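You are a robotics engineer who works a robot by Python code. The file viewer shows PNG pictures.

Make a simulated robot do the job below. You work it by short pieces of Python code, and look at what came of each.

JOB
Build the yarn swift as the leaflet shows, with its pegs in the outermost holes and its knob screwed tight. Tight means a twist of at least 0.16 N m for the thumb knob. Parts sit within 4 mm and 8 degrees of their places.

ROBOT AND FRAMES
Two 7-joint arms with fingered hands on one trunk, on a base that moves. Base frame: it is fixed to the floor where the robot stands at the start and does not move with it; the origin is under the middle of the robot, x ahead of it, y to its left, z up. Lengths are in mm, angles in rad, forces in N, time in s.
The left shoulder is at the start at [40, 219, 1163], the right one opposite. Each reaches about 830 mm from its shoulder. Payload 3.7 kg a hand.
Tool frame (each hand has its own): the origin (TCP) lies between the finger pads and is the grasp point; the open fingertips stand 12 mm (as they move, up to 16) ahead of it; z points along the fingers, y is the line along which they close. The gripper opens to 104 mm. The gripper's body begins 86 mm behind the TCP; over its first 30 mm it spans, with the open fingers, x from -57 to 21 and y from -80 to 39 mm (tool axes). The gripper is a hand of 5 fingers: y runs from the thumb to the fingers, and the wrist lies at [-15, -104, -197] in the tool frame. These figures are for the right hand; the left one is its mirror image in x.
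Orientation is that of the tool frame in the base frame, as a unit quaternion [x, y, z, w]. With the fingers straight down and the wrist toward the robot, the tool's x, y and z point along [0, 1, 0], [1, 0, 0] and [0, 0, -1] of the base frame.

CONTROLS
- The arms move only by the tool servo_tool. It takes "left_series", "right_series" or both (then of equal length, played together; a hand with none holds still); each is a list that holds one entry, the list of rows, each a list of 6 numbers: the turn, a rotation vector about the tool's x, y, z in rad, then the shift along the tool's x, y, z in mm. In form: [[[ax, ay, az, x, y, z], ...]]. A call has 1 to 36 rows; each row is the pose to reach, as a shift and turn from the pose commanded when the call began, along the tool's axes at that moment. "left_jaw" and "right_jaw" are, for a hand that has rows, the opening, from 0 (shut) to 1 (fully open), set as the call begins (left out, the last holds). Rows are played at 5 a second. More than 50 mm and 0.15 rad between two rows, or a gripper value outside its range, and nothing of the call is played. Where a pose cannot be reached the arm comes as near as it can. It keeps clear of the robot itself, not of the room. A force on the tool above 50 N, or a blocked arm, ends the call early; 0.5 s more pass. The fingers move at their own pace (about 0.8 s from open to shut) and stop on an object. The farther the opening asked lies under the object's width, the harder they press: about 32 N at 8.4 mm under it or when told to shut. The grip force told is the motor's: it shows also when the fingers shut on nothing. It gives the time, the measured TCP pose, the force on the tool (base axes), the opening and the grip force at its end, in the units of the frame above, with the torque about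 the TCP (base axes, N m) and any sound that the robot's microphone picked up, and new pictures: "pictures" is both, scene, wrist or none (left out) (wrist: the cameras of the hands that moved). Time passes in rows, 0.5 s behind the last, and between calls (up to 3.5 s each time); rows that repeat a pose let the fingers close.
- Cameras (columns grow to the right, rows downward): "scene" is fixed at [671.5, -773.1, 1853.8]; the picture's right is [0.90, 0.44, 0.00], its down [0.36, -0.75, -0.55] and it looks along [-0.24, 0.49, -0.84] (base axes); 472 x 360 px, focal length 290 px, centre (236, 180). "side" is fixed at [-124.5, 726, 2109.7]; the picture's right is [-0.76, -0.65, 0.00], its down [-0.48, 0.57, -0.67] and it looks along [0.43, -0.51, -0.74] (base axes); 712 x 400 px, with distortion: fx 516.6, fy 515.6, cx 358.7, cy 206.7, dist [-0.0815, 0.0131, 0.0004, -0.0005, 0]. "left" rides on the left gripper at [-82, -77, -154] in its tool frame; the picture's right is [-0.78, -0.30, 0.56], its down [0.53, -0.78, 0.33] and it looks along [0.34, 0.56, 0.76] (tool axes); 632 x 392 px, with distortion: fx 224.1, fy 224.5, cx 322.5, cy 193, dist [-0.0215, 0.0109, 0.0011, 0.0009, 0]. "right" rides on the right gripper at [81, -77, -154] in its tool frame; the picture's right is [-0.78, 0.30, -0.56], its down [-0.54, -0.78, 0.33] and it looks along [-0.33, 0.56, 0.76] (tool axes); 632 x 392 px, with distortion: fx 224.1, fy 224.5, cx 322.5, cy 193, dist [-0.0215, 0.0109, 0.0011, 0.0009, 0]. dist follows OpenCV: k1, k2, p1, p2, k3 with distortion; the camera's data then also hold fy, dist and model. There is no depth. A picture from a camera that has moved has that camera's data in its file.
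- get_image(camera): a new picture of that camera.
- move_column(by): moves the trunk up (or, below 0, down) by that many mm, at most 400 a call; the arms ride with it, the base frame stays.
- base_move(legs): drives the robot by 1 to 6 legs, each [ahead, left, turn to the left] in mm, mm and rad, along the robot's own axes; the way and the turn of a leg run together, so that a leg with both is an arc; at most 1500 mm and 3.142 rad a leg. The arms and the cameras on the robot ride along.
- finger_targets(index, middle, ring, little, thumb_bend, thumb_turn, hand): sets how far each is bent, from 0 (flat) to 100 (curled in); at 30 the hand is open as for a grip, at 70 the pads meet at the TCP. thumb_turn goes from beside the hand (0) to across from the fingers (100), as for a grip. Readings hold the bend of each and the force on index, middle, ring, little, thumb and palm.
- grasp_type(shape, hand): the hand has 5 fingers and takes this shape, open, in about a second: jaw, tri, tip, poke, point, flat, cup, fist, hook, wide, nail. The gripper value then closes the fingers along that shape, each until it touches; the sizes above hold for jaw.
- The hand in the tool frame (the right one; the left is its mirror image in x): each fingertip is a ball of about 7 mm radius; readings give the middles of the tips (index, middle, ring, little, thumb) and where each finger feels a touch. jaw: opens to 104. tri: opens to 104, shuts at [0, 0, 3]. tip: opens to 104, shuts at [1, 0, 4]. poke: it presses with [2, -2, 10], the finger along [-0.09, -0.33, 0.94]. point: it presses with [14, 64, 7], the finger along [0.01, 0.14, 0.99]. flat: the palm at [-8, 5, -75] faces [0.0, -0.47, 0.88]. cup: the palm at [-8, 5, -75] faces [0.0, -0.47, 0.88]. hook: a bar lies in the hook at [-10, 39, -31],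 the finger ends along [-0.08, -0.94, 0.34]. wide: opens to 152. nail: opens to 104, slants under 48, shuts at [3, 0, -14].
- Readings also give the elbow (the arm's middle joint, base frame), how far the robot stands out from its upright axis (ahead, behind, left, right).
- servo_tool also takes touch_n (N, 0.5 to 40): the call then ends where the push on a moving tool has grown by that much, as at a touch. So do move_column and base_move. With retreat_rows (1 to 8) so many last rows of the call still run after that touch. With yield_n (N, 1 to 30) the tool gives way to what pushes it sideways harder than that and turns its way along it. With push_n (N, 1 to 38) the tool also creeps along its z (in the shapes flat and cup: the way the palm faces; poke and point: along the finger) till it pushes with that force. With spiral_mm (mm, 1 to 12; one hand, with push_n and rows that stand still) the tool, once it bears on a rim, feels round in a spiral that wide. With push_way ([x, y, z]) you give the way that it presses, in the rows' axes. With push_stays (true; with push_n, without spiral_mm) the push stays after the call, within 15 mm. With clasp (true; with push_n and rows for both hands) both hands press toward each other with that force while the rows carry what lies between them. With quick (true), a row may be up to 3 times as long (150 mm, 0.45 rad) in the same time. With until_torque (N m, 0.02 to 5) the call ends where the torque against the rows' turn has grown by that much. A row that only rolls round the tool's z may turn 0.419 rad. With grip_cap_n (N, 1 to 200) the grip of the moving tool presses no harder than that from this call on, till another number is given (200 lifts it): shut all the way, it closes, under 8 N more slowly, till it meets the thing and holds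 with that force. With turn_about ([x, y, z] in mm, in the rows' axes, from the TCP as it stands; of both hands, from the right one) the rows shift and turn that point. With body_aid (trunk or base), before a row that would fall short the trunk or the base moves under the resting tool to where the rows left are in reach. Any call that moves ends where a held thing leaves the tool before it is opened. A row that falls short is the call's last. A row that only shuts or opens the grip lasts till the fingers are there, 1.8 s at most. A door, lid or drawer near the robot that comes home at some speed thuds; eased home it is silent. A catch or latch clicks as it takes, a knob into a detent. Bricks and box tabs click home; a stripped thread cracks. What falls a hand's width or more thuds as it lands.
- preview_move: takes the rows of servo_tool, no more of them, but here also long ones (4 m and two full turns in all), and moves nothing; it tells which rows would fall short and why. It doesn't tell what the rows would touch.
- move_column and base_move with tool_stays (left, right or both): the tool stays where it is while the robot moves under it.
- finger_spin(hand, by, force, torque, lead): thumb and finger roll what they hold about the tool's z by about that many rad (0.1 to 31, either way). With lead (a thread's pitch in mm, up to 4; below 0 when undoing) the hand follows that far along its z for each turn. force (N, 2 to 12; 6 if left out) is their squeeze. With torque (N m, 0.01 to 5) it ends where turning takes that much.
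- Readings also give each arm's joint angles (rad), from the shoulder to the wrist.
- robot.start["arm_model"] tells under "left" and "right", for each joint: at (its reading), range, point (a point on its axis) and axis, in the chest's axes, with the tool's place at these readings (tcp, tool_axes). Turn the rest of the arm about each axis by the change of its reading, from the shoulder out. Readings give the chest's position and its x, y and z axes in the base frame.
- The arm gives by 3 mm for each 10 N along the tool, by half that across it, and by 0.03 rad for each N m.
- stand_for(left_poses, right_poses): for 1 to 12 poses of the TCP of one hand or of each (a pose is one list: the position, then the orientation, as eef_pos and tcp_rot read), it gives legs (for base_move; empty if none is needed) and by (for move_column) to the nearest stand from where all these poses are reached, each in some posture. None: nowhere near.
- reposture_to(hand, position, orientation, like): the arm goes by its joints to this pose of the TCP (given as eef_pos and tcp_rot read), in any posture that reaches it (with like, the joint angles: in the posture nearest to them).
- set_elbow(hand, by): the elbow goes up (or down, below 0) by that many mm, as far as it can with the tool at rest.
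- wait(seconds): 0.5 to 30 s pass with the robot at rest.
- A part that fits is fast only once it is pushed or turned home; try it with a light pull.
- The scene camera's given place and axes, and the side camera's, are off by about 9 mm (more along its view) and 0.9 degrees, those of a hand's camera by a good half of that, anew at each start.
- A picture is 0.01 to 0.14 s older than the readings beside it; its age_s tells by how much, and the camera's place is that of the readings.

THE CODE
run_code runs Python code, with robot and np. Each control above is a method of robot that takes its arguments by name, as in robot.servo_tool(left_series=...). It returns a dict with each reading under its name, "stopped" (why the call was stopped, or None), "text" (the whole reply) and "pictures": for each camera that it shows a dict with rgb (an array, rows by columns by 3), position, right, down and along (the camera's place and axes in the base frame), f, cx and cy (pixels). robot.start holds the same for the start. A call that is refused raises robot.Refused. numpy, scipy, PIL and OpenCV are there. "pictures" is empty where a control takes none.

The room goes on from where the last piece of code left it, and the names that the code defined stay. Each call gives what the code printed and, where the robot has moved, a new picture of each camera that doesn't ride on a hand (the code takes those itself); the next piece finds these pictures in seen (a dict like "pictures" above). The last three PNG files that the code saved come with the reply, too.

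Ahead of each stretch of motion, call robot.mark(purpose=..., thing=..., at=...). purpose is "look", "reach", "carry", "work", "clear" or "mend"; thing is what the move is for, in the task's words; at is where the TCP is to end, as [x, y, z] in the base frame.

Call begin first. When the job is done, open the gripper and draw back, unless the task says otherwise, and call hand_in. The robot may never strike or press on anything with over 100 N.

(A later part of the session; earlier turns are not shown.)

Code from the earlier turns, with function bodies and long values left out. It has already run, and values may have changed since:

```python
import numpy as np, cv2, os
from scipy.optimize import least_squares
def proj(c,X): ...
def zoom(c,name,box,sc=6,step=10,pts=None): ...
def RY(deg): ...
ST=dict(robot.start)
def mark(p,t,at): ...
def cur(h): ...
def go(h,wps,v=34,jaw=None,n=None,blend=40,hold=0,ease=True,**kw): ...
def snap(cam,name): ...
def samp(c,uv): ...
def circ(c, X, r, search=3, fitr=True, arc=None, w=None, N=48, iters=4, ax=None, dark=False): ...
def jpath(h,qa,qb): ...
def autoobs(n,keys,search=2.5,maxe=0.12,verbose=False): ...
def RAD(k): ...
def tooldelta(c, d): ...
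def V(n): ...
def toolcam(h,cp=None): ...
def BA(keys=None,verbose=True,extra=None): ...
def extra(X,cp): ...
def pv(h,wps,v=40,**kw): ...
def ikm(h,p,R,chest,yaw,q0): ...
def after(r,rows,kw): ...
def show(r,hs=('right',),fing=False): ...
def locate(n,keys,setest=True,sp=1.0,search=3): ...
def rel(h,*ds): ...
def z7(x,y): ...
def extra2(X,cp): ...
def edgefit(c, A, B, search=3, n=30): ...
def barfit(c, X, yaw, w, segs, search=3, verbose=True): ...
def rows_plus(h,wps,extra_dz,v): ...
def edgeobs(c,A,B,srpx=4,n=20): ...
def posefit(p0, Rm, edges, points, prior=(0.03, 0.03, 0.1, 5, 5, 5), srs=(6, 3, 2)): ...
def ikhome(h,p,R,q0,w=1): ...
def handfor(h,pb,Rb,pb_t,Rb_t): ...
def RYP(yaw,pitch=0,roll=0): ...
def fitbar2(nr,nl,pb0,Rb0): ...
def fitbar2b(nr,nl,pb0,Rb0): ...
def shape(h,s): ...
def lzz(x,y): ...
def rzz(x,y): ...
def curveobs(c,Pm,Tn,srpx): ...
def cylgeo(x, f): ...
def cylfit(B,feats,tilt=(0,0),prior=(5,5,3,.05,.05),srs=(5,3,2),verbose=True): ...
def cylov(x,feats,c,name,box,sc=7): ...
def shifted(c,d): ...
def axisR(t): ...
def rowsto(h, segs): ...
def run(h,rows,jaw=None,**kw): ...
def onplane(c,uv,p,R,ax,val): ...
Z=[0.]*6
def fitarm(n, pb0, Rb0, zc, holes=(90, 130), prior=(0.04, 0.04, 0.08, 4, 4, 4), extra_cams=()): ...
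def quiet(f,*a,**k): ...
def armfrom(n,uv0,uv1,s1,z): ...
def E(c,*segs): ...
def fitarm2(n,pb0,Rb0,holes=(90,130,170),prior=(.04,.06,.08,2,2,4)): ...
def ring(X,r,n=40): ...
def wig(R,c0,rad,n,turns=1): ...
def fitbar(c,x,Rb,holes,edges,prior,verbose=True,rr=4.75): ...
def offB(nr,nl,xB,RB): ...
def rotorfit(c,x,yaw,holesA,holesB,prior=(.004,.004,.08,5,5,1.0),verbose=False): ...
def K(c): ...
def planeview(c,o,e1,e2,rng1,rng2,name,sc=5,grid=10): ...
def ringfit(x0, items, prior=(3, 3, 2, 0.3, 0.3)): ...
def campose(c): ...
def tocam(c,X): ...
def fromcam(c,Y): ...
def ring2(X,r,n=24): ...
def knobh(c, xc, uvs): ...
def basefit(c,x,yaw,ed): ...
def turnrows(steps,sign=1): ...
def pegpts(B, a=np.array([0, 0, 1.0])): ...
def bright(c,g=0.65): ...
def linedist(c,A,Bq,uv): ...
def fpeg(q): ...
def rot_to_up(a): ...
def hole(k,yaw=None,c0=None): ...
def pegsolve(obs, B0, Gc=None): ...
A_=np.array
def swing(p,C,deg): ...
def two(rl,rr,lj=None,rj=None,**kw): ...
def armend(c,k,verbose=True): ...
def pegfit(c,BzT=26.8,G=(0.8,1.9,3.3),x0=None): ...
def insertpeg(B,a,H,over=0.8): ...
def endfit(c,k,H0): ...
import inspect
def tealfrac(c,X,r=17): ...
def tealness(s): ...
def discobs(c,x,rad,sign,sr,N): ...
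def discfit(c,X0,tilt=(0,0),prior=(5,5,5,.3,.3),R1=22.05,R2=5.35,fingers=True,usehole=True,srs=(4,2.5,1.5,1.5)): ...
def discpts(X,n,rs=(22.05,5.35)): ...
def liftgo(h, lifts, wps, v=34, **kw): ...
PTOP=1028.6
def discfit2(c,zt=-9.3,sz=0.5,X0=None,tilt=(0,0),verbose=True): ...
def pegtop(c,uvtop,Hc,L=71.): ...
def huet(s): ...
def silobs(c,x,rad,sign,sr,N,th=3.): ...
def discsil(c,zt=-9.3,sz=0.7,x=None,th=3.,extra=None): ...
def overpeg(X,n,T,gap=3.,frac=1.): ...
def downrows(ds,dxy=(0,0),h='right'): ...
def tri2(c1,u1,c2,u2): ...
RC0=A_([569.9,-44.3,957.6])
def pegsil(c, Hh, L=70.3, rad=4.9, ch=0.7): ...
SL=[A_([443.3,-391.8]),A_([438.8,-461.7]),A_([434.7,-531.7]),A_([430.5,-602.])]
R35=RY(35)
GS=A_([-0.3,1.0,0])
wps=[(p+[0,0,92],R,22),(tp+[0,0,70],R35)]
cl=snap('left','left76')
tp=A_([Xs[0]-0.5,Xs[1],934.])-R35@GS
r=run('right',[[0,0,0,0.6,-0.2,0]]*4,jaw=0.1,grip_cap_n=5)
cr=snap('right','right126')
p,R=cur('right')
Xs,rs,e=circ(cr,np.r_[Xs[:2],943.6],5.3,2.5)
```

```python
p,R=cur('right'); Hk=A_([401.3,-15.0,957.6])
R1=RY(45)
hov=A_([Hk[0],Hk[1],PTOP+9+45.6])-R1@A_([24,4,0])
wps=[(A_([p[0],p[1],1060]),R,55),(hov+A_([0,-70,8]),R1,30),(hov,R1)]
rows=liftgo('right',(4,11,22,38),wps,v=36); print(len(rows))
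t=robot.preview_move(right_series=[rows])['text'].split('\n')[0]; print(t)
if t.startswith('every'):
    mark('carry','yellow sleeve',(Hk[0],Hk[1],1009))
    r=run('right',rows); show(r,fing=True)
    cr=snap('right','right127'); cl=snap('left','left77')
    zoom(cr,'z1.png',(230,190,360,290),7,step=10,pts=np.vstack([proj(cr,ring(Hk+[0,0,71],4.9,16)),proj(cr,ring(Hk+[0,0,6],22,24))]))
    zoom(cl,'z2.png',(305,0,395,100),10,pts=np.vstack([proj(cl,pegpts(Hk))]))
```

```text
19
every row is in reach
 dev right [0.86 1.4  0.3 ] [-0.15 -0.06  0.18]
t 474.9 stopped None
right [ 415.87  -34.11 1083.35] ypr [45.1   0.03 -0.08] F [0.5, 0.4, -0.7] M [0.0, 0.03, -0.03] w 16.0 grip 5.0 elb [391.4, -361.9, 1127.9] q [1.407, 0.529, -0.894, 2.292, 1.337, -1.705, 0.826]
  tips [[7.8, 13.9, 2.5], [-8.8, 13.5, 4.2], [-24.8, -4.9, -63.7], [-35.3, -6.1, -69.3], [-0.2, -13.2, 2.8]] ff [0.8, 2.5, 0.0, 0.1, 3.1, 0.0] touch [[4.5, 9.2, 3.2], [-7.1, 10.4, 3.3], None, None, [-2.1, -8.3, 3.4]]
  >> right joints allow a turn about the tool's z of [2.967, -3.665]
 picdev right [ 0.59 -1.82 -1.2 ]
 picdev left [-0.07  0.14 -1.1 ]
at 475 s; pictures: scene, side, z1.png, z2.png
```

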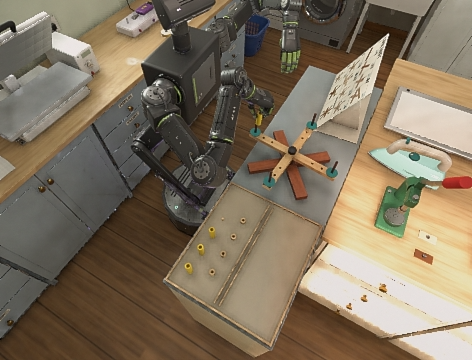

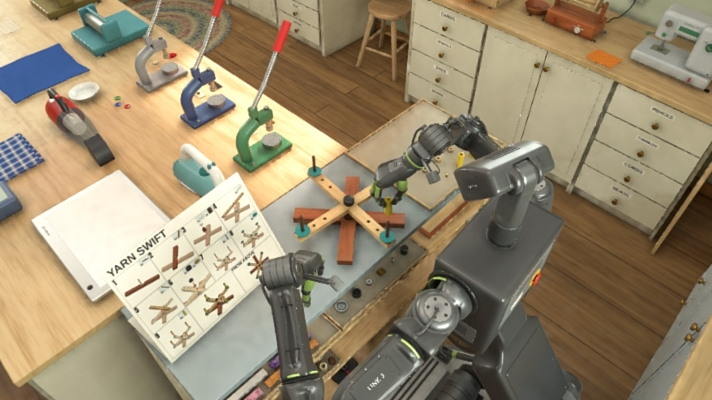

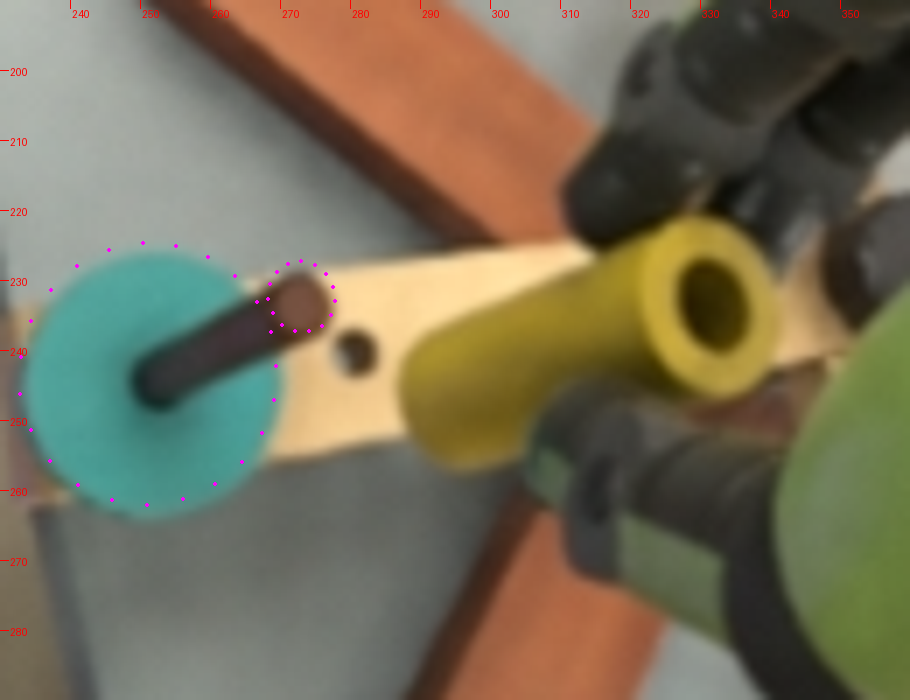

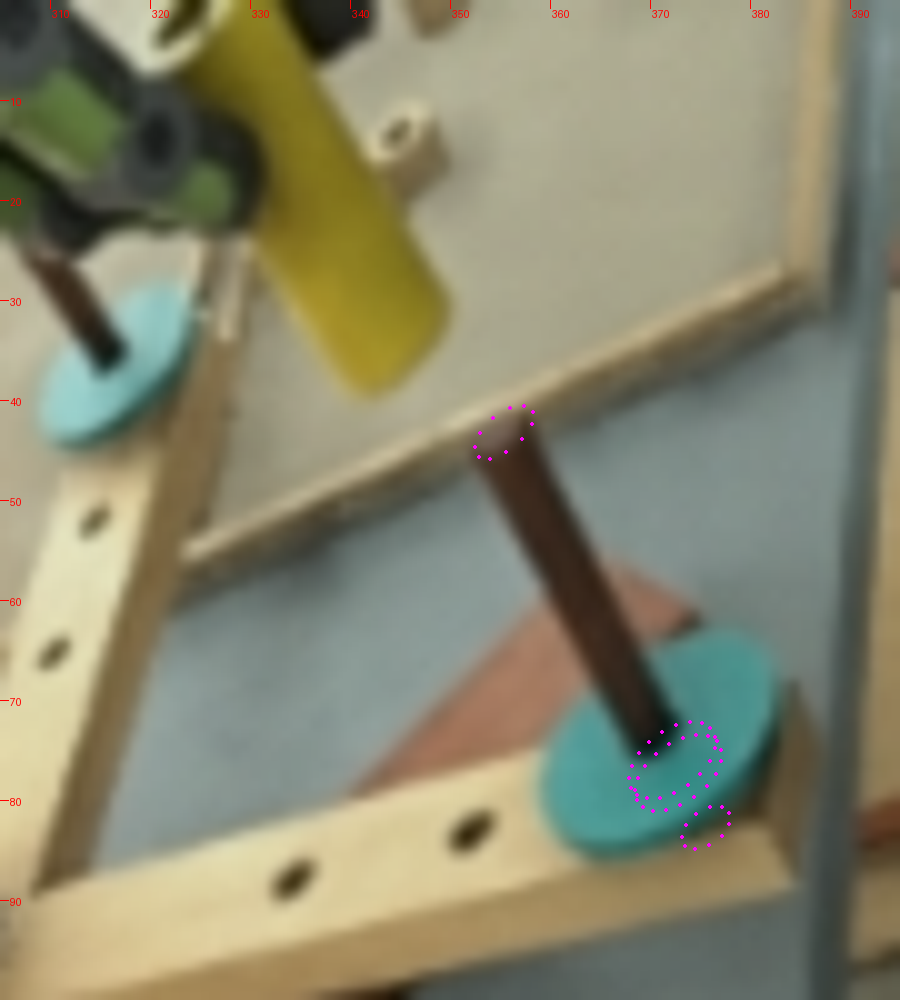

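```python
def cylsil(c,B,a,rad,h0,h1,parts,step=3.):
    v=c['position']-(B+0.5*(h0+h1)*a); v-=a*(v@a); dist=np.linalg.norm(v); v/=dist; w=np.cross(a,v); P=[];Nn=[]
    t0=np.arccos(min(rad/dist,.9))
    if 's' in parts:
        for h in np.arange(h0+2,h1-1.9,step):
            for sg in(1,-1): d=np.cos(t0)*v+sg*np.sin(t0)*w; P.append(B+h*a+rad*d); Nn.append(d)
    if 'b' in parts:
        for an in np.radians(np.arange(-75,76,10)): d=np.cos(an)*v+np.sin(an)*w; P.append(B+h0*a+rad*d); Nn.append(d)
    if 't' in parts:
        for an in np.radians(np.arange(105,256,10)): d=np.cos(an)*v+np.sin(an)*w; P.append(B+h1*a+rad*d); Nn.append(d)
    if 'h' in parts:
        for an in np.radians(np.arange(0,360,20)): d=np.cos(an)*v+np.sin(an)*w; P.append(B+h1*a+5.35*d); Nn.append(-d)
    return A_(P),A_(Nn)
def yel(s): return ((s[...,0]+s[...,1])/2-s[...,2])/(s.sum(-1)/3+15)
def edges(c,P,Nn,sr,kind,off=0):
    u=proj(c,P); nn=proj(c,P+Nn*.5)-u; nn/=np.linalg.norm(nn,axis=1)[:,None]; u=u+off
    inside=(u[:,0]>4)&(u[:,1]>4)&(u[:,0]<627)&(u[:,1]<387); u=np.clip(u,[4,4],[627,387])
    t=np.linspace(-sr,sr,31); pr=lambda o: samp(c,np.clip(u[:,None]+nn[:,None]*(t+o)[None,:,None],[1,1],[630,390]))
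    dd=np.linalg.norm(pr(.6)-pr(-.6),axis=-1); pi,po=pr(-1.7),pr(1.7)
    if kind=='yel': gate=(yel(pi)>0.62)&(yel(po)<0.55)&(pi[...,1]>0.7*pi[...,0])&(po.sum(-1)>200)
    elif kind=='hole': gate=(yel(pi)>0.5)&(po.sum(-1)<0.8*pi.sum(-1))
    elif kind=='peg': gate=(po.sum(-1)>1.25*pi.sum(-1))&(pi[...,0]>=pi[...,1])&(yel(po)<0.6)&(yel(pi)<0.55)
    elif kind=='teal': gate=(huet(pi)>0.15)&(huet(po)<0.1)
    g=dd*gate; im=g.argmax(1); ok=inside&(g.max(1)>9)&(im>0)&(im<30)
    g2=np.maximum(dd-.6*g.max(1,keepdims=True),0)*(np.abs(t[None]-t[im][:,None])<1.2)+1e-9
    return ok,u+nn*((g2*t).sum(1)/g2.sum(1))[:,None],nn
def unit(q): a=np.r_[q,1.]; return a/np.linalg.norm(a)
def sleevefit(cr,cl,foot,zb=45.6,x=None,useleft=True,pegprior=None,srs=(4,3,2,1.5),Tprior=None):
    pT,RT=cr['tcp']
    # x: sleeve bottom(3), lean(2), peg foot at the disc's top(3), lean(2), left offset(2), blooms(4)
    if x is None: x=np.r_[pT+RT@A_([0,0,zb]),0,0,foot,0,0,0,0,0,0,0,0]
    x=np.array(x,float); x0=x.copy(); LP=65.
    def geo(x):
        Bs,a,F,b=x[:3],unit(x[3:5]),x[5:8],unit(x[8:10]); o=[]
        o.append((cr,'yel',cylsil(cr,Bs,a,10,0,55,'sbt'),0,12)); o.append((cr,'hole',cylsil(cr,Bs,a,10,0,55,'h'),0,None))
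        o.append((cr,'peg',cylsil(cr,F,b,4.9,6,LP-0.7,'st'),0,13))
        v=cr['position']-F; v[2]=0; v/=np.linalg.norm(v); w=np.cross([0,0,1],v); dd=A_([np.cos(an)*v+np.sin(an)*w for an in np.radians(np.arange(0,360,10))])
        o.append((cr,'teal',(F+22.05*dd-np.outer(dd@v>0,[0,0,3.]),dd),0,13))
        if useleft:
            o.append((cl,'yel',cylsil(cl,Bs,a,10,0,55,'sb'),1,14)); o.append((cl,'peg',cylsil(cl,F,b,4.9,6,LP-0.7,'s'),1,15))
            v=cl['position']-F; v[2]=0; v/=np.linalg.norm(v); w=np.cross([0,0,1],v); dd=A_([np.cos(an)*v+np.sin(an)*w for an in np.radians(np.arange(0,360,15))])
            o.append((cl,'teal',(F+22.05*dd-np.outer(dd@v>0,[0,0,3.]),dd),1,15))
        return o
    for sr in srs:
        ob=[edges(c,*PN,sr,k,x[10:12]*L) for c,k,PN,L,bi in geo(x)]
        def f(q):
            o=[]
            for (c,k,PN,L,bi),(ok,uo,nn) in zip(geo(q),ob):
                e=(((proj(c,PN[0])+q[10:12]*L-uo)*nn).sum(1)-(q[bi] if bi else 0))[ok]/(0.6 if k=='teal' else 0.25)
                o.append(np.sign(e)*np.sqrt(np.log1p(e*e))*0.6)
            a=unit(q[3:5]); tb=RT.T@(q[:3]-pT)
            o.append([(tb[2]-zb)/0.7,(q[7]-foot[2])/1.2]); o.append(q[10:12]/1.5); o.append(q[12:16]/0.3); o.append((q[5:7]-foot[:2])/3)
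            o.append((q[8:10]-(0 if pegprior is None else pegprior))/(0.012 if pegprior is None else 0.004))
            return np.concatenate(o)
        s_=least_squares(f,x,x_scale=[1,1,1,.02,.02,1,1,1,.02,.02,1,1,.3,.3,.3,.3]); x=s_.x
    Bs,a,T=x[:3],unit(x[3:5]),x[5:8]+LP*unit(x[8:10])
    J=s_.jac; C=np.linalg.inv(J.T@J); G=np.zeros((3,16)); G[:,:3]=-np.eye(3); G[:,5:8]=np.eye(3); G[0,8]=G[1,9]=LP
    print('sleeve',Bs,'lean',np.degrees(x[3:5]),'tool',RT.T@(Bs-pT),'| foot',x[5:8],'lean',np.degrees(x[8:10]),'top',T,'\n top-sleeve',T-Bs,'+-',np.sqrt(np.diag(G@C@G.T)),'oL',x[10:12],'bloom',x[12:],'n',[int(o[0].sum()) for o in ob])
    pr=np.vstack([o[1][o[0]] for o,g in zip(ob,geo(x)) if g[3]==0]); pl=np.vstack([o[1][o[0]] for o,g in zip(ob,geo(x)) if g[3]==1]) if useleft else None
    return Bs,a,T,x,pr,pl
Bs,a,T,xf,pr_,pl_=sleevefit(cr,cl,A_([401.5,-16.5,963.6]))
zoom(cr,'z1.png',(230,205,350,275),8,step=10,pts=pr_)
zoom(cl,'z2.png',(305,0,395,100),10,pts=pl_)
```

```text
sleeve [ 415.43  -35.12 1037.22] lean [3.87 1.06] tool [ 0.24 -0.68 45.73] | foot [402.08 -16.61 962.75] lean [-0.5   0.37] top [ 401.52  -16.19 1027.75] 
 top-sleeve [-13.92  18.93  -9.48] +- [0.22 0.19 0.48] oL [-0.3   0.62] bloom [0.12 0.26 0.44 0.23] n [49, 18, 46, 33, 38, 38, 16]
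at 475 s; pictures: z1.png, z2.png
```

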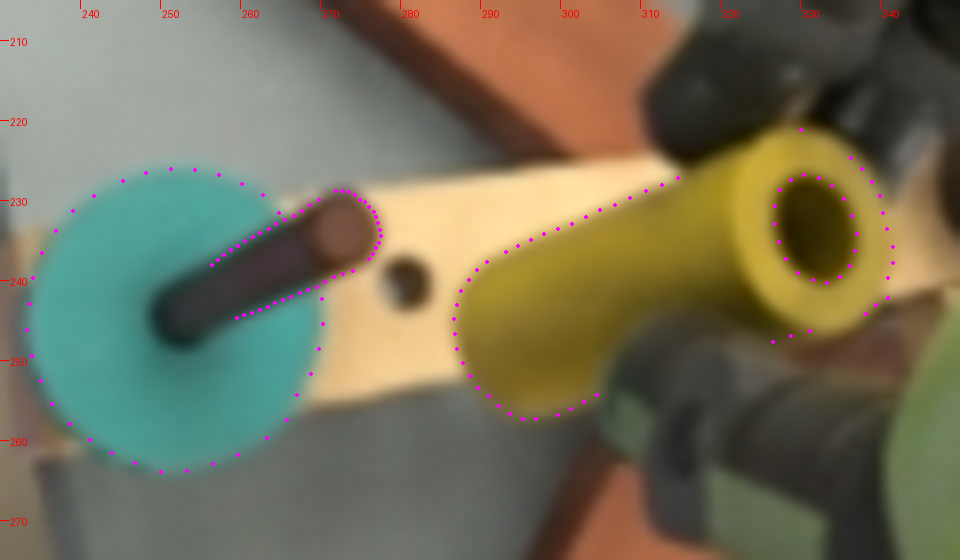

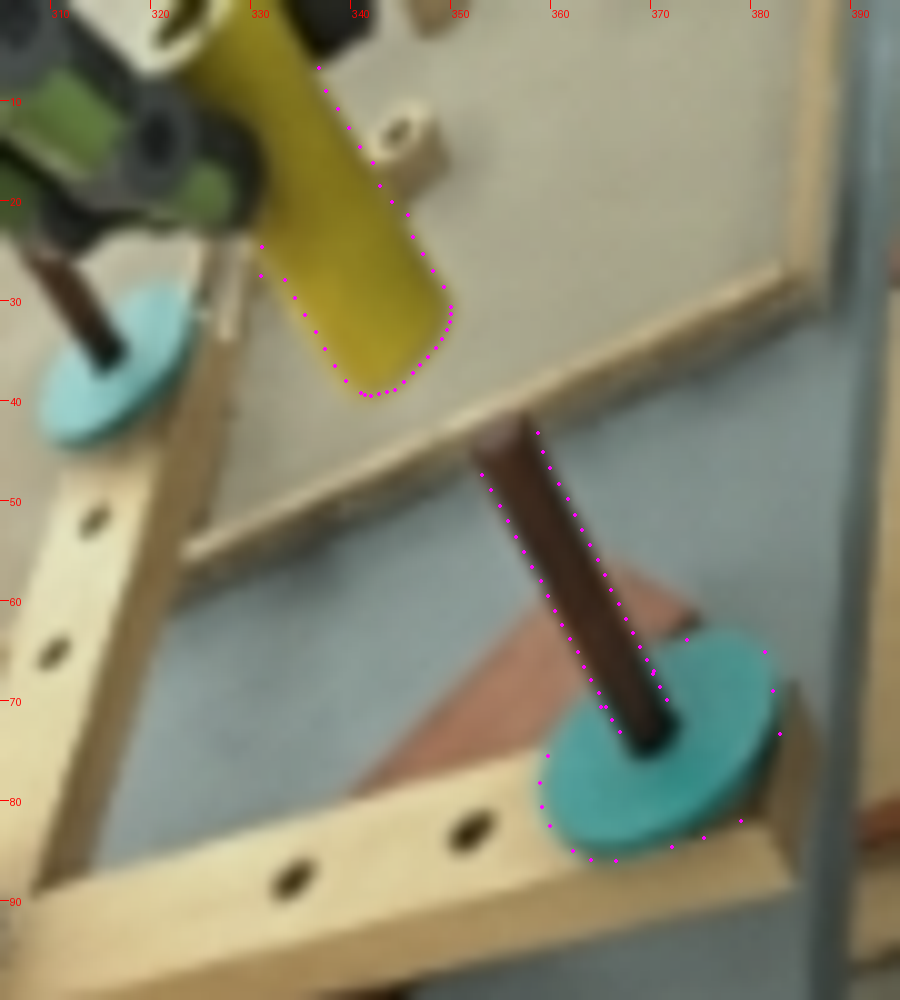

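```python
def oversleeve(Bs,a,T,bias,gap=3.):
    p,R=cur('right'); Rl=rot_to_up(a); return T+[bias[0],bias[1],gap]+Rl@(p-Bs),Rl@R
def outward(T,d=0.4): o=(T-RC0)[:2]; return o/np.linalg.norm(o)*d
p1,R1=oversleeve(Bs,a,T,outward(T))
r=run('right',rowsto('right',[(p1+[0,0,3],R1,3),(p1,R1,2)]),touch_n=2); show(r,fing=True)
cr=snap('right','right128'); cl=snap('left','left78')
x1=xf.copy(); x1[:3]=T+[0,0,3]; x1[3:5]=0
Bs,a,T2,xg,pr_,pl_=sleevefit(cr,cl,xf[5:8],x=x1,pegprior=xf[8:10])
zoom(cr,'z1.png',(240,205,360,285),8,step=10,pts=pr_)
zoom(cl,'z2.png',(305,0,395,100),10,pts=pl_)
```

```text
dev right [-1.17  2.25 -0.71] [0.01 0.16 0.07]
t 476.7 stopped None
right [ 398.35  -15.95 1076.22] ypr [45.2  -3.37 -2.07] F [0.6, 0.8, 0.3] M [-0.01, 0.04, 0.0] w 15.8 grip 4.6 elb [397.8, -352.0, 1128.5] q [1.412, 0.476, -0.935, 2.386, 1.244, -1.714, 0.934]
  tips [[7.8, 13.9, 2.5], [-9.0, 13.7, 3.0], [-24.8, -4.9, -63.7], [-35.3, -6.1, -69.3], [1.2, -14.8, 3.1]] ff [0.9, 2.7, 0.0, 0.0, 3.4, 0.0] touch [[5.5, 9.3, 2.4], [-6.6, 8.9, 3.5], None, None, [-0.9, -7.6, 3.2]]
  >> right joints allow a turn about the tool's z of [2.793, -3.84]
 picdev right [-0.39 -0.87 -0.22]
 picdev left [ 0.03  0.19 -1.15]
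sleeve [ 402.81  -15.56 1030.24] lean [-2.88 -0.1 ] tool [-1.18  0.91 46.13] | foot [403.27 -16.07 964.  ] lean [-0.5   0.39] top [ 402.7   -15.63 1028.99] 
 top-sleeve [-0.11 -0.07 -1.25] +- [0.28 0.21 0.65] oL [ 0.32 -0.07] bloom [0.11 0.27 0.31 0.22] n [40, 18, 29, 33, 36, 36, 22]
at 477 s; pictures: scene, side, z1.png, z2.png
```

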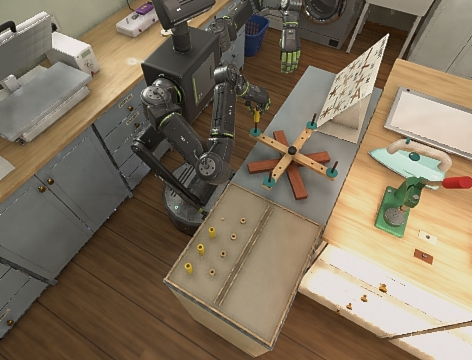

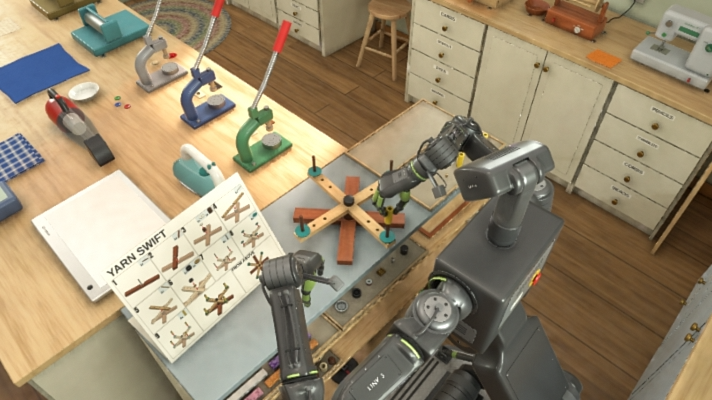

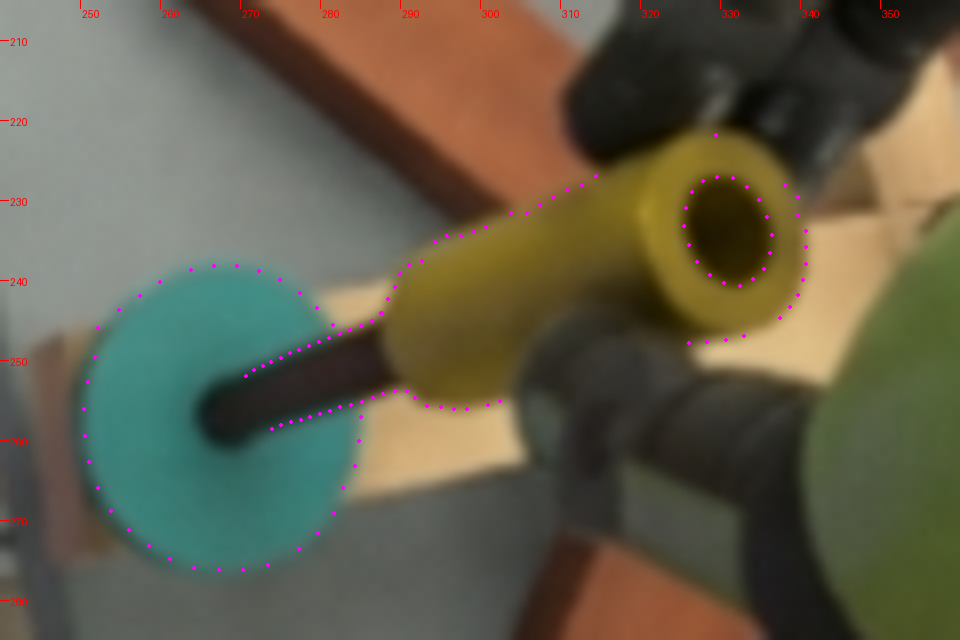

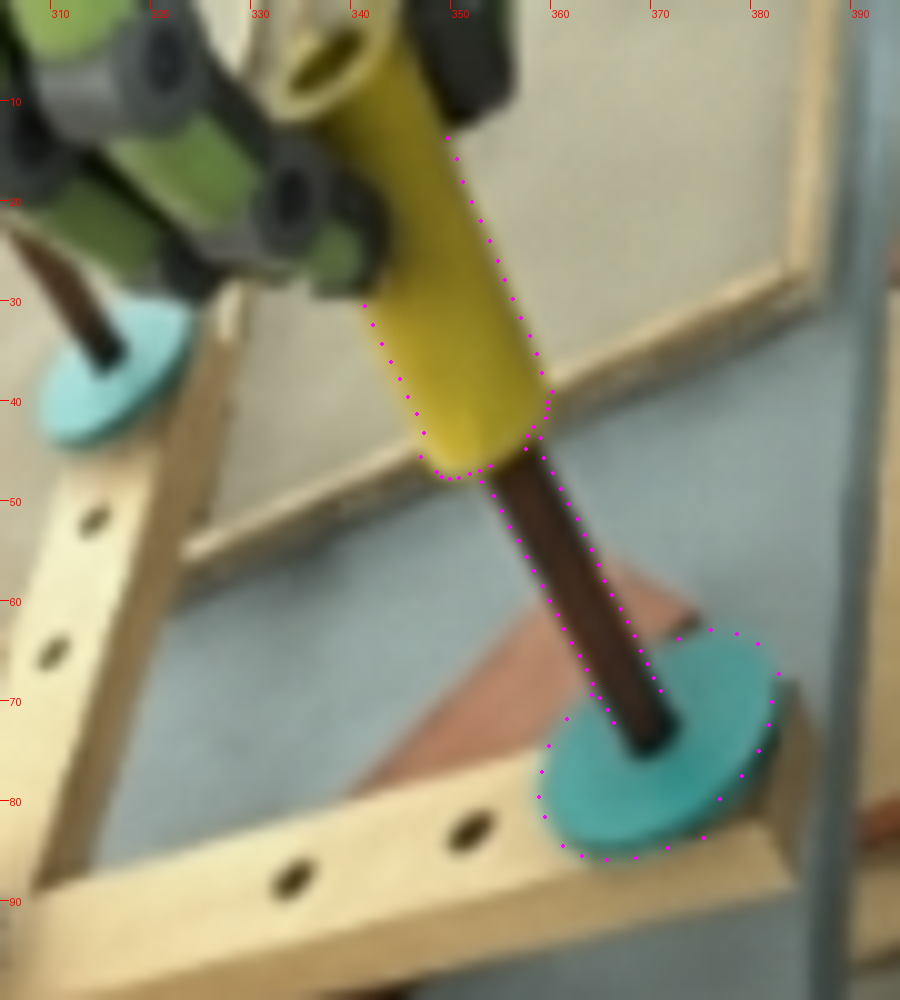

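```python
def sleeverows(Bs,a,T,x,bias):
    p,R=cur('right'); F=x[5:8]; b=unit(x[8:10]); G=Bs+42*a
    d0=(T-Bs)[:2]+bias; gap=Bs[2]-T[2]; tot=Bs[2]-F[2]-0.8
    dE=(F+42*b-G)[:2]
    ds=[0.3*gap]+[gap+k for k in(0.2,1.7,3.2,5,7.5,11,17,26,37,48,57)]+[tot-3,tot]
    rows=[]
    for d in ds:
        w=np.clip((d-gap-2.5)/14,0,1); xy=d0*(1-w)+dE*w
        rows.append([0,0,0]+list(map(float,R.T@A_([xy[0],xy[1],-d]))))
    print('start',d0,'end',dE,'down',tot)
    return rows
rows=sleeverows(Bs,a,T2,xg,outward(T2,0.3))
r=run('right',rows,touch_n=2.0); show(r,fing=True)
cr=snap('right','right129'); cl=snap('left','left79')
zoom(cr,'z1.png',(250,195,370,285),8,step=10)
zoom(cl,'z2.png',(305,0,395,100),10)
```

```text
start [-0.4  -0.02] end [ 2.2  -0.15] down 65.44809840808632
 dev right [-0.27  1.19 -0.63] [ 0.14  0.14 -0.07]
t 480.8 stopped None
right [ 400.41  -16.   1010.58] ypr [45.18 -3.36 -1.96] F [0.5, 0.1, -0.7] M [0.01, -0.04, -0.02] w 12.1 grip 4.8 elb [380.0, -367.9, 1078.3] q [1.246, 0.538, -1.063, 2.45, 1.026, -1.623, 0.904]
  tips [[9.8, 13.6, 4.2], [-8.5, 14.2, 4.4], [-24.8, -4.9, -63.7], [-35.3, -6.1, -69.3], [1.2, -14.8, 3.1]] ff [1.1, 3.0, 0.0, 0.0, 4.1, 0.0] touch [[5.2, 8.4, 4.9], [-6.8, 9.3, 3.4], None, None, [-0.9, -8.4, 3.3]]
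  >> right joints allow a turn about the tool's z of [2.443, -4.014]
 picdev right [-1.19 -0.7  -0.4 ]
 picdev left [-0.06  0.31 -1.01]
at 481 s; pictures: scene, side, z1.png, z2.png
```

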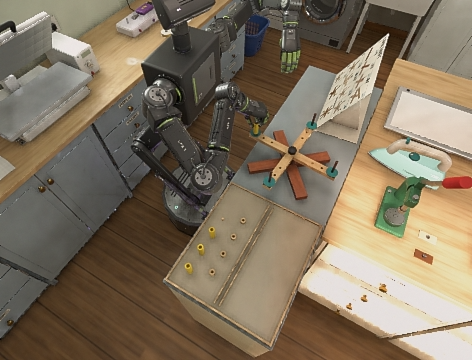

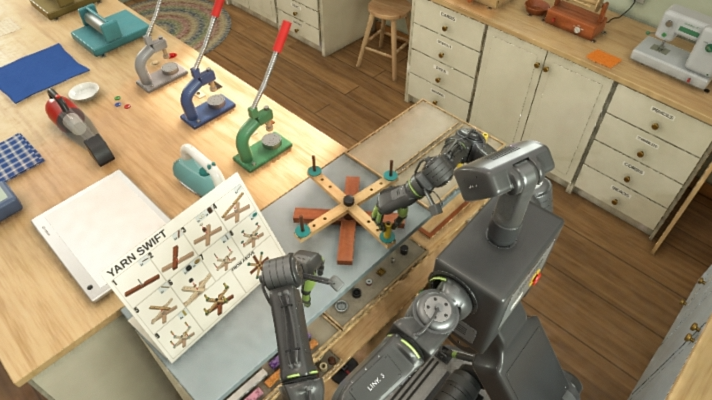

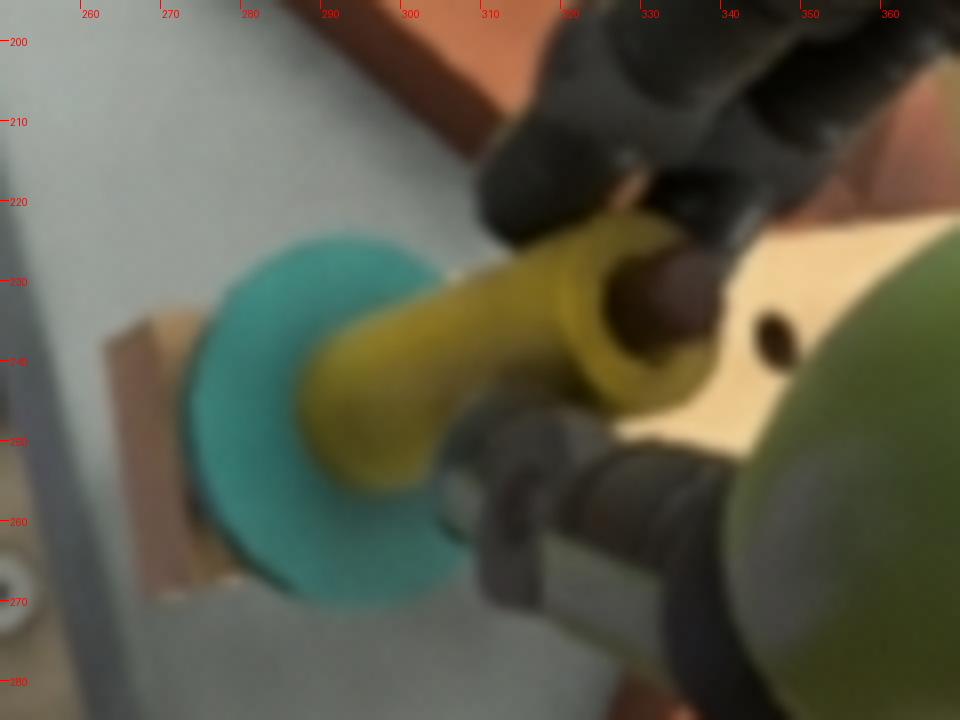

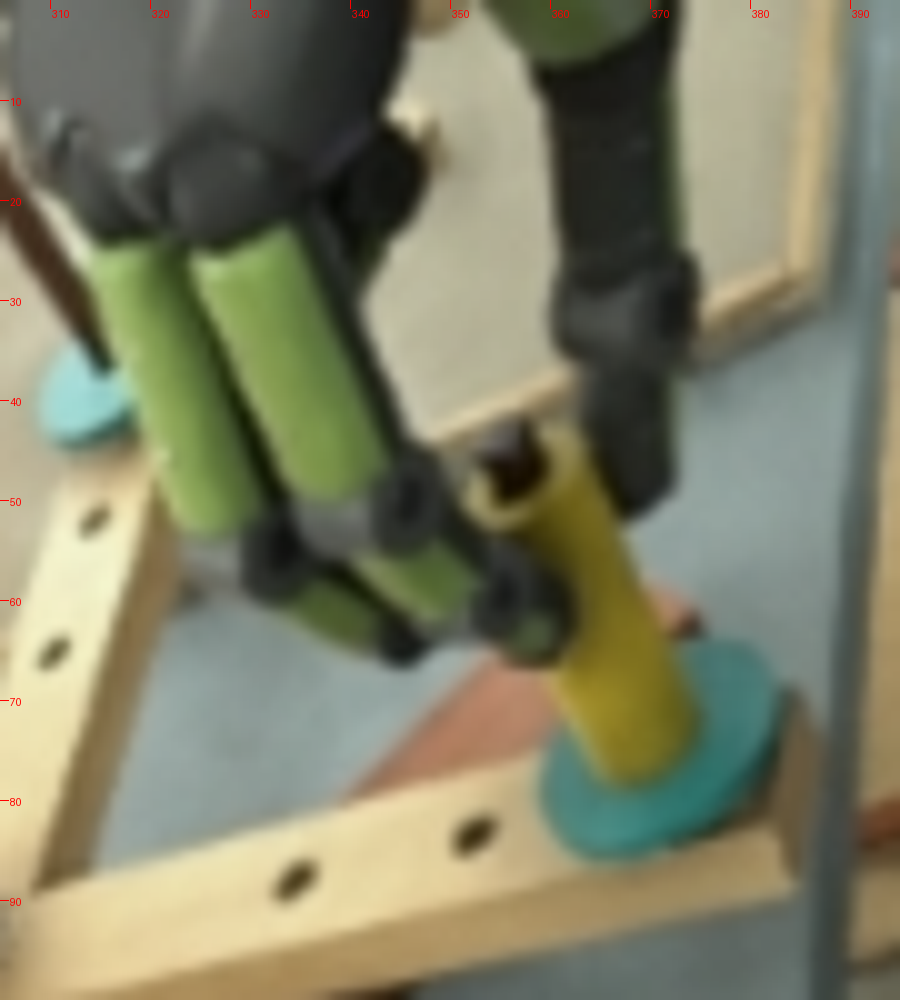

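```python
for k in(1,2,3):
    o=[]
    for nme in('right90','right93','right95','right98','right113','right114','right124','right125','right126'):
        c=V(nme); X0=np.r_[SL[k],943.6]; u=proj(c,X0)[0]
        if (X0-c['position'])@c['along']>40 and 15<u[0]<615 and 15<u[1]<378:
            s=samp(c,proj(c,ring(X0,7.8,16))[None])[0]
            if np.mean(yel(s)>0.55)>0.7:
                Y,r_,e=circ(c,X0,5.3,3.0)
                if e<0.2 and abs(r_-5.3)<0.35: o.append(Y[:2])
    print(k,np.round(o,1).tolist())
    if o: SL[k]=np.median(o,axis=0)
print(SL)
p,R=cur('right')
mark('clear','yellow sleeve',p+[0,0,55])
r=run('right',[Z]*2,jaw=0.33)
p,R=cur('right')
tp=np.r_[SL[1],934.]-R35@GS
wps=[(p+[0,0,62],R,20),(tp+[0,0,75],R35,35),(tp,R35)]
t=pv('right',wps); print(t)
if t.startswith('every'):
    mark('reach','yellow sleeve',tp)
    r=go('right',wps,v=38); show(r,fing=True)
    cr=snap('right','right130'); cl=snap('left','left80')
    p,R=cur('right')
    Xs,rs,e=circ(cr,np.r_[SL[1],943.6],5.3,3); print(Xs,rs,e,R.T@(Xs-p))
    zoom(cr,'z1.png',(270,190,370,290),9,pts=np.vstack([proj(cr,ring(Xs,10,24)),proj(cr,ring(Xs,rs,16)),proj(cr,ring(Xs-[0,0,55.2],10,24))]))
    zoom(cl,'z2.png',(305,0,395,100),8)
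```

```text
1 [[439.4, -463.0], [439.9, -462.4], [440.5, -461.4], [439.9, -461.9], [439.5, -462.5]]
2 [[435.3, -533.0], [435.6, -532.3], [436.2, -531.3], [435.1, -531.3], [435.5, -531.3]]
3 [[431.4, -602.3], [432.0, -601.4], [430.9, -601.5], [431.3, -601.7]]
[array([ 443.3, -391.8]), array([ 439.86, -462.4 ]), array([ 435.54, -531.34]), array([ 431.35, -601.61])]
 dev right [ 0.03  1.14 -0.4 ] [ 0.06 -0.05 -0.03]
every row is in reach
 dev right [-1.67 -1.07  0.3 ] [0.05 0.1  0.13]
t 487.2 stopped None
right [ 438.04 -463.26  934.15] ypr [35.07  0.03  0.06] F [-0.6, 0.4, -0.3] M [0.04, 0.0, 0.0] w 35.2 grip 0.2 elb [72.8, -534.2, 1204.7] q [0.808, 1.801, -1.047, 1.826, 2.131, -0.803, -0.792]
  tips [[9.2, 24.6, 3.5], [-9.1, 25.1, 4.0], [-25.7, -7.1, -56.2], [-36.0, -8.0, -62.4], [0.3, -26.0, 3.1]] ff [0.0, 0.0, 0.0, 0.0, 0.0, 0.0] touch None
  >> right joints allow a turn about the tool's z of [0.349, -2.618]
 picdev right [-1.57 -1.65  0.5 ]
 picdev left [0.21 0.17 0.64]
[ 440.17 -461.    943.6 ] 5.345146969689459 0.04732382988803213 [ 0.79  3.78 -9.29]
at 487 s; pictures: scene, side, z1.png, z2.png
```

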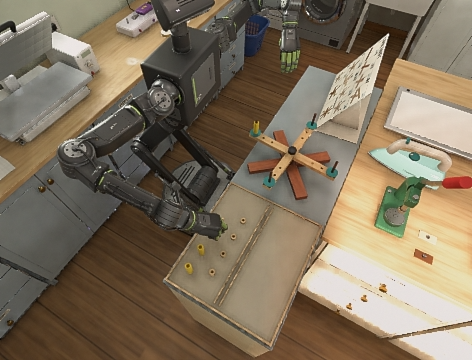

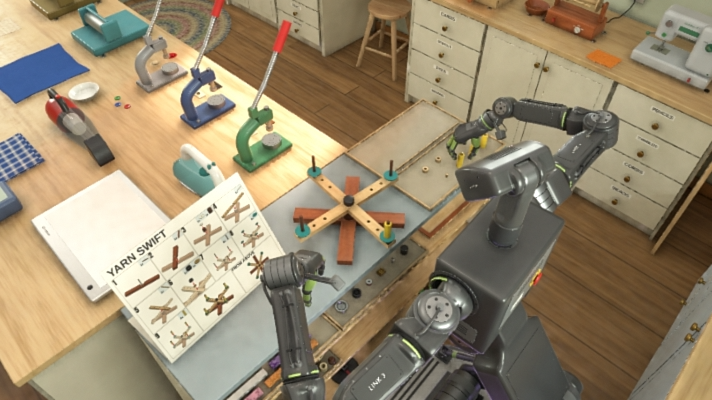

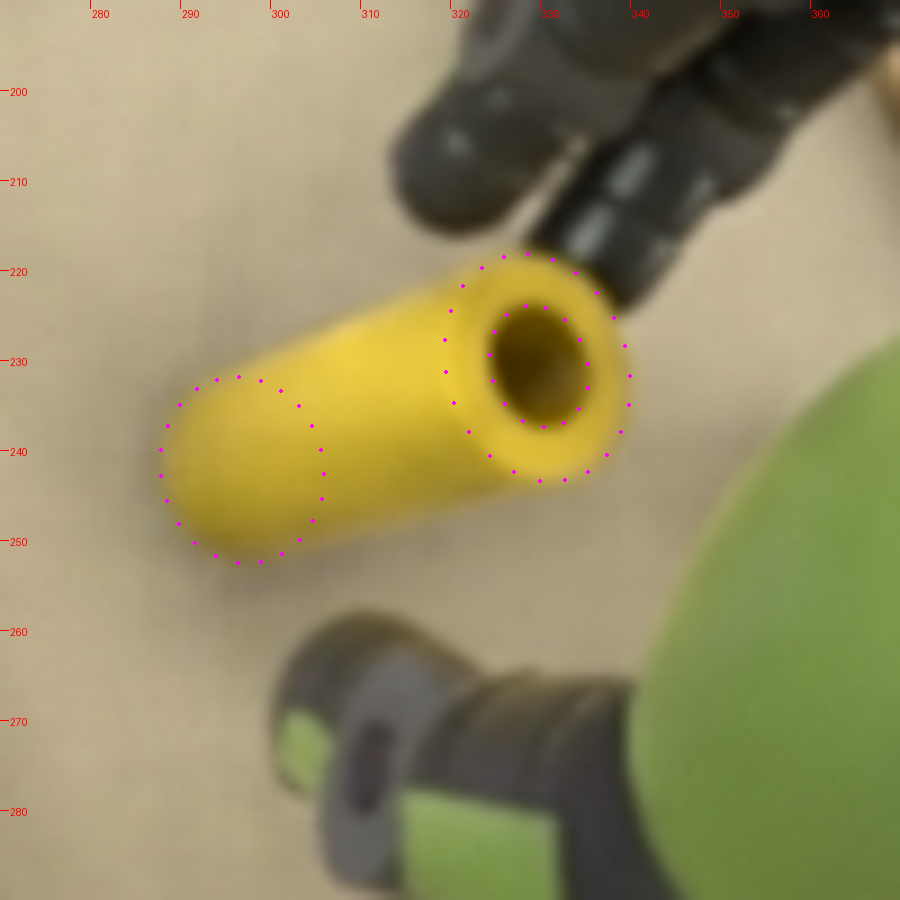

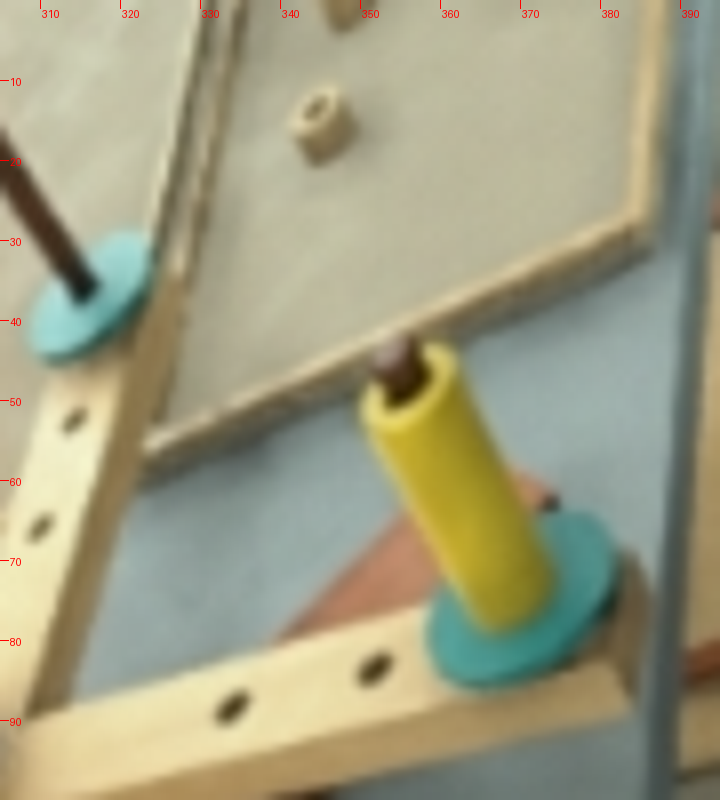

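```python
GS=A_([-0.5,1.8,0])
def grabsleeve(Xs):
    p,R=cur('right'); d=R.T@(Xs-p)-GS
    r=run('right',[[0,0,0,float(d[0]),float(d[1]),0]]*4,jaw=0.09,grip_cap_n=6); show(r,fing=True)
    ff=ST['right_finger forces']; return ff[0]>0.4 and ff[1]>0.4 and ff[4]>1.5
def carrysleeve(k,Hk,yw,via=None):
    p,R=cur('right'); R1=RY(yw)
    hov=A_([Hk[0],Hk[1],PTOP+10+45.6])-R1@A_([24,4,0])
    wps=[(A_([p[0],p[1],1065]),R,55)]+([(A_(via,float),R1,40)] if via else [])+[(hov+A_([-5,-70,8]),R1,30),(hov,R1)]
    rows=liftgo('right',(4,11,22,38),wps,v=38); print(len(rows))
    t=robot.preview_move(right_series=[rows])['text'].split('\n')[0]; print(t)
    if not t.startswith('every'): return None
    mark('carry','yellow sleeve',(Hk[0],Hk[1],1010))
    r=run('right',rows); show(r,fing=True); return r
ok=grabsleeve(Xs)
Hk=A_([596.0,124.0,957.6])
if ok and carrysleeve('A+',Hk,25,via=(500,-230,1098)):
    cr=snap('right','right131'); cl=snap('left','left81')
    zoom(cr,'z1.png',(230,190,360,290),7,step=10,pts=np.vstack([proj(cr,ring(Hk+[0,0,71],4.9,16)),proj(cr,ring(Hk+[0,0,6],22,24))]))
    zoom(cl,'z2.png',(205,95,295,175),10,pts=np.vstack([proj(cl,pegpts(Hk))]))
```

```text
dev right [ 1.7   0.22 -0.72] [0.04 0.04 0.09]
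t 488.4 stopped None
right [ 438.84 -461.56  934.13] ypr [35.06  0.05  0.07] F [-0.3, -0.7, 0.2] M [0.02, 0.01, -0.02] w 15.4 grip 4.4 elb [76.9, -532.4, 1205.7] q [0.805, 1.798, -1.04, 1.831, 2.121, -0.799, -0.777]
  tips [[7.9, 13.9, 4.1], [-9.3, 15.3, 3.5], [-24.4, -7.2, -61.2], [-35.2, -6.8, -67.1], [1.2, -14.0, 3.1]] ff [0.6, 2.3, 0.1, 0.1, 2.8, 0.0] touch [[4.4, 8.6, 3.4], [-7.1, 9.4, 4.3], None, None, [-0.8, -8.5, 3.6]]
  >> right_mean force [-0.15, 0.09, -0.09]
  >> right joints allow a turn about the tool's z of [0.349, -2.618]
24
every row is in reach
 dev right [ 1.48  0.34 -0.2 ] [-0.06 -0.1  -0.35]
t 494.4 stopped None
right [ 603.29  100.74 1084.1 ] ypr [24.8  -0.04 -0.05] F [0.3, -1.2, -0.6] M [0.02, -0.02, 0.0] w 13.1 grip 3.8 elb [424.5, -201.7, 1143.9] q [1.501, 0.007, -1.047, 1.381, 0.901, -1.609, 0.742]
  tips [[9.1, 11.7, 3.7], [-8.6, 14.5, 3.4], [-25.0, -5.3, -64.1], [-36.3, -7.2, -68.9], [0.1, -15.6, 2.9]] ff [0.9, 3.2, 0.0, 0.1, 3.8, 0.0] touch [[6.1, 7.1, 2.6], [-6.7, 8.9, 3.6], None, None, [-1.9, -9.7, 3.2]]
  >> right joints allow a turn about the tool's z of [1.222, -1.571]
 picdev right [ 0.61  0.61 -0.4 ]
 picdev left [-0.93 -0.05  0.06]
at 494 s; pictures: scene, side, z1.png, z2.png
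```

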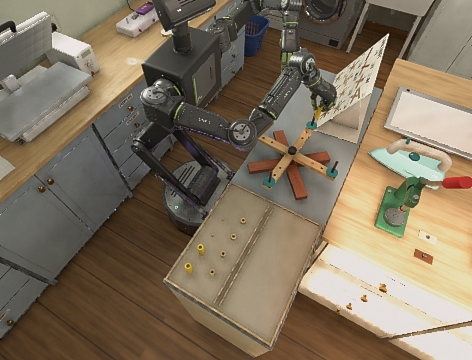

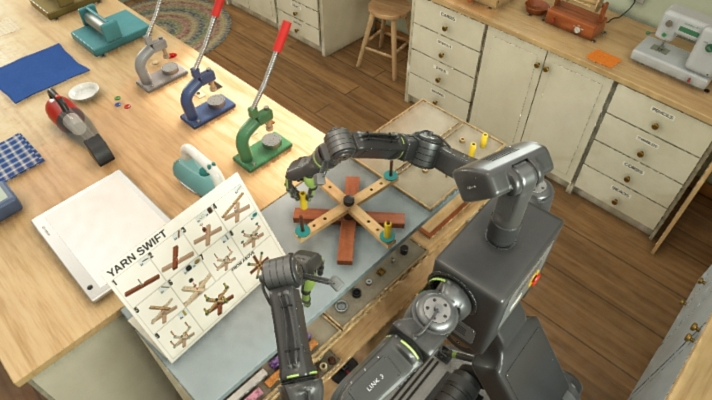

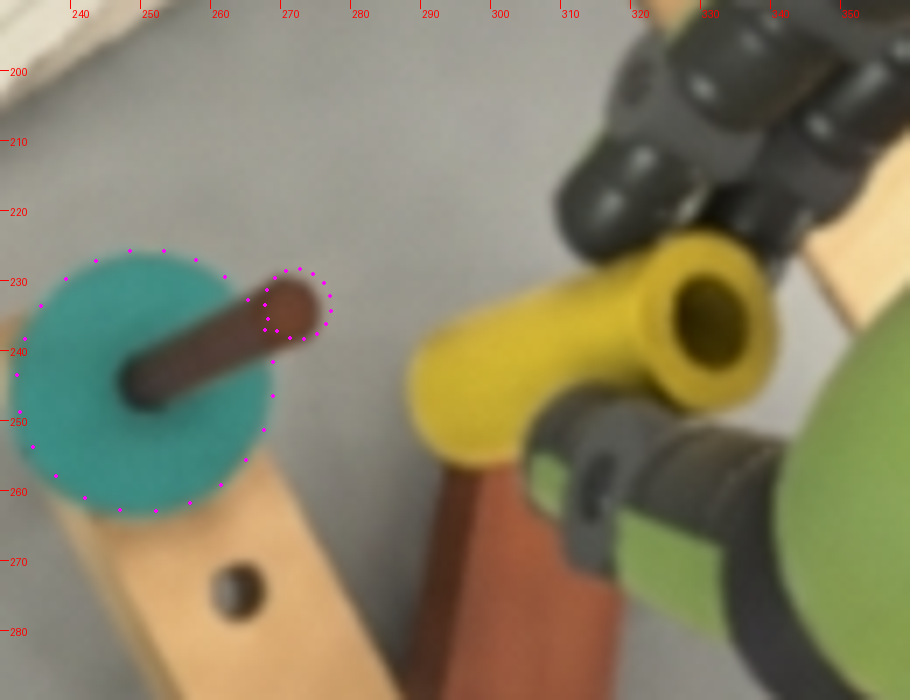

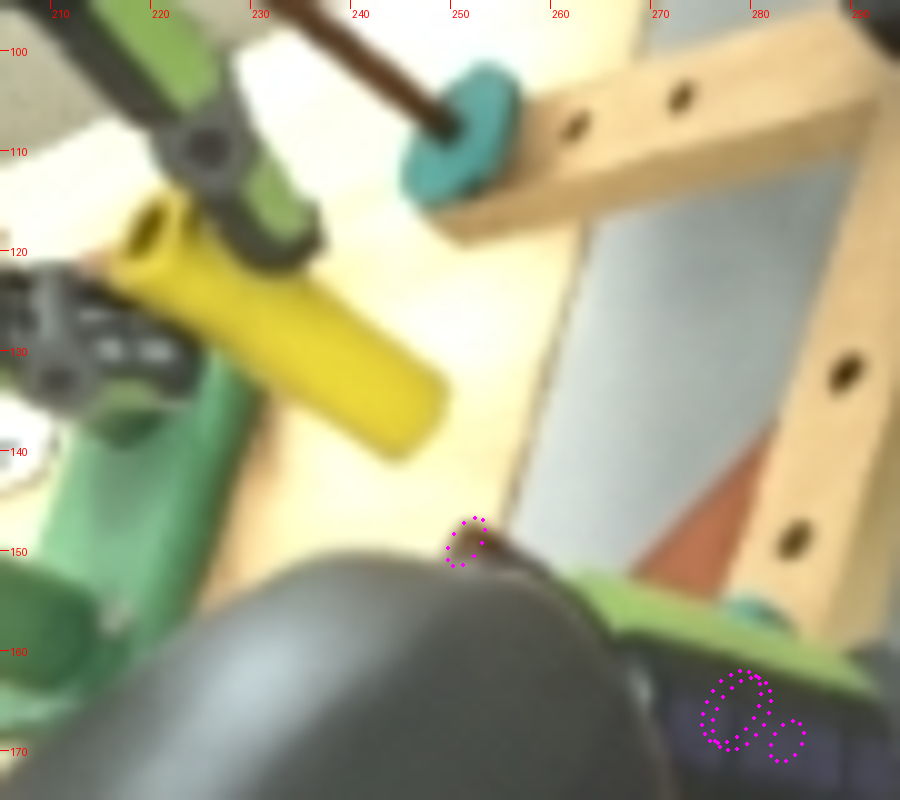

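```python
src=inspect.getsource(sleevefit)
src=src.replace("Tprior=None):","Tprior=None,ltop=None):")
src=src.replace("""            o.append((cl,'yel',cylsil(cl,Bs,a,10,0,55,'sb'),1,14)); o.append((cl,'peg',cylsil(cl,F,b,4.9,6,LP-0.7,'s'),1,15))
""","""            o.append((cl,'yel',cylsil(cl,Bs,a,10,0,55,'sb'),1,14))
        if useleft and ltop is None:
            o.append((cl,'peg',cylsil(cl,F,b,4.9,6,LP-0.7,'s'),1,15))
""")
src=src.replace("            a=unit(q[3:5]); tb","            if ltop is not None: o.append((proj(cl,q[5:8]+LP*unit(q[8:10]))[0]+q[10:12]-A_(ltop))/0.3)\n            a=unit(q[3:5]); tb")
SRC_SF=src; exec(src)
Bs,a,T,xf,pr_,pl_=sleevefit(cr,cl,A_([595.5,124.0,963.6]),useleft=False)
Bs,a,T,xf,pr_,pl_=sleevefit(cr,cl,A_([595.5,124.0,963.6]),ltop=(251.6,149.3))
zoom(cr,'z1.png',(230,205,350,275),8,step=10,pts=pr_)
zoom(cl,'z2.png',(225,120,265,160),22,step=2,pts=np.vstack([pl_,proj(cl,ring(T-[0,0,.7],4.9,12))+xf[10:12]]))
```

```text
sleeve [ 604.41   99.93 1038.25] lean [ 0.42 -0.58] tool [-1.25  0.37 45.72] | foot [594.95 124.   963.67] lean [-0.31  0.08] top [ 594.59  124.1  1028.67] 
 top-sleeve [-9.82 24.17 -9.58] +- [0.66 0.27 1.3 ] oL [-0. -0.] bloom [0.17 0.27 0.   0.  ] n [45, 18, 54, 33]
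sleeve [ 604.51   99.97 1038.16] lean [ 0.39 -0.66] tool [-1.26  0.48 45.81] | foot [594.85 124.04 964.  ] lean [-0.38  0.06] top [ 594.41  124.11 1029.  ] 
 top-sleeve [-10.09  24.14  -9.16] +- [0.47 0.25 0.77] oL [-0.65  0.65] bloom [0.17 0.27 0.3  0.  ] n [45, 18, 54, 33, 48]
at 494 s; pictures: z1.png, z2.png
```

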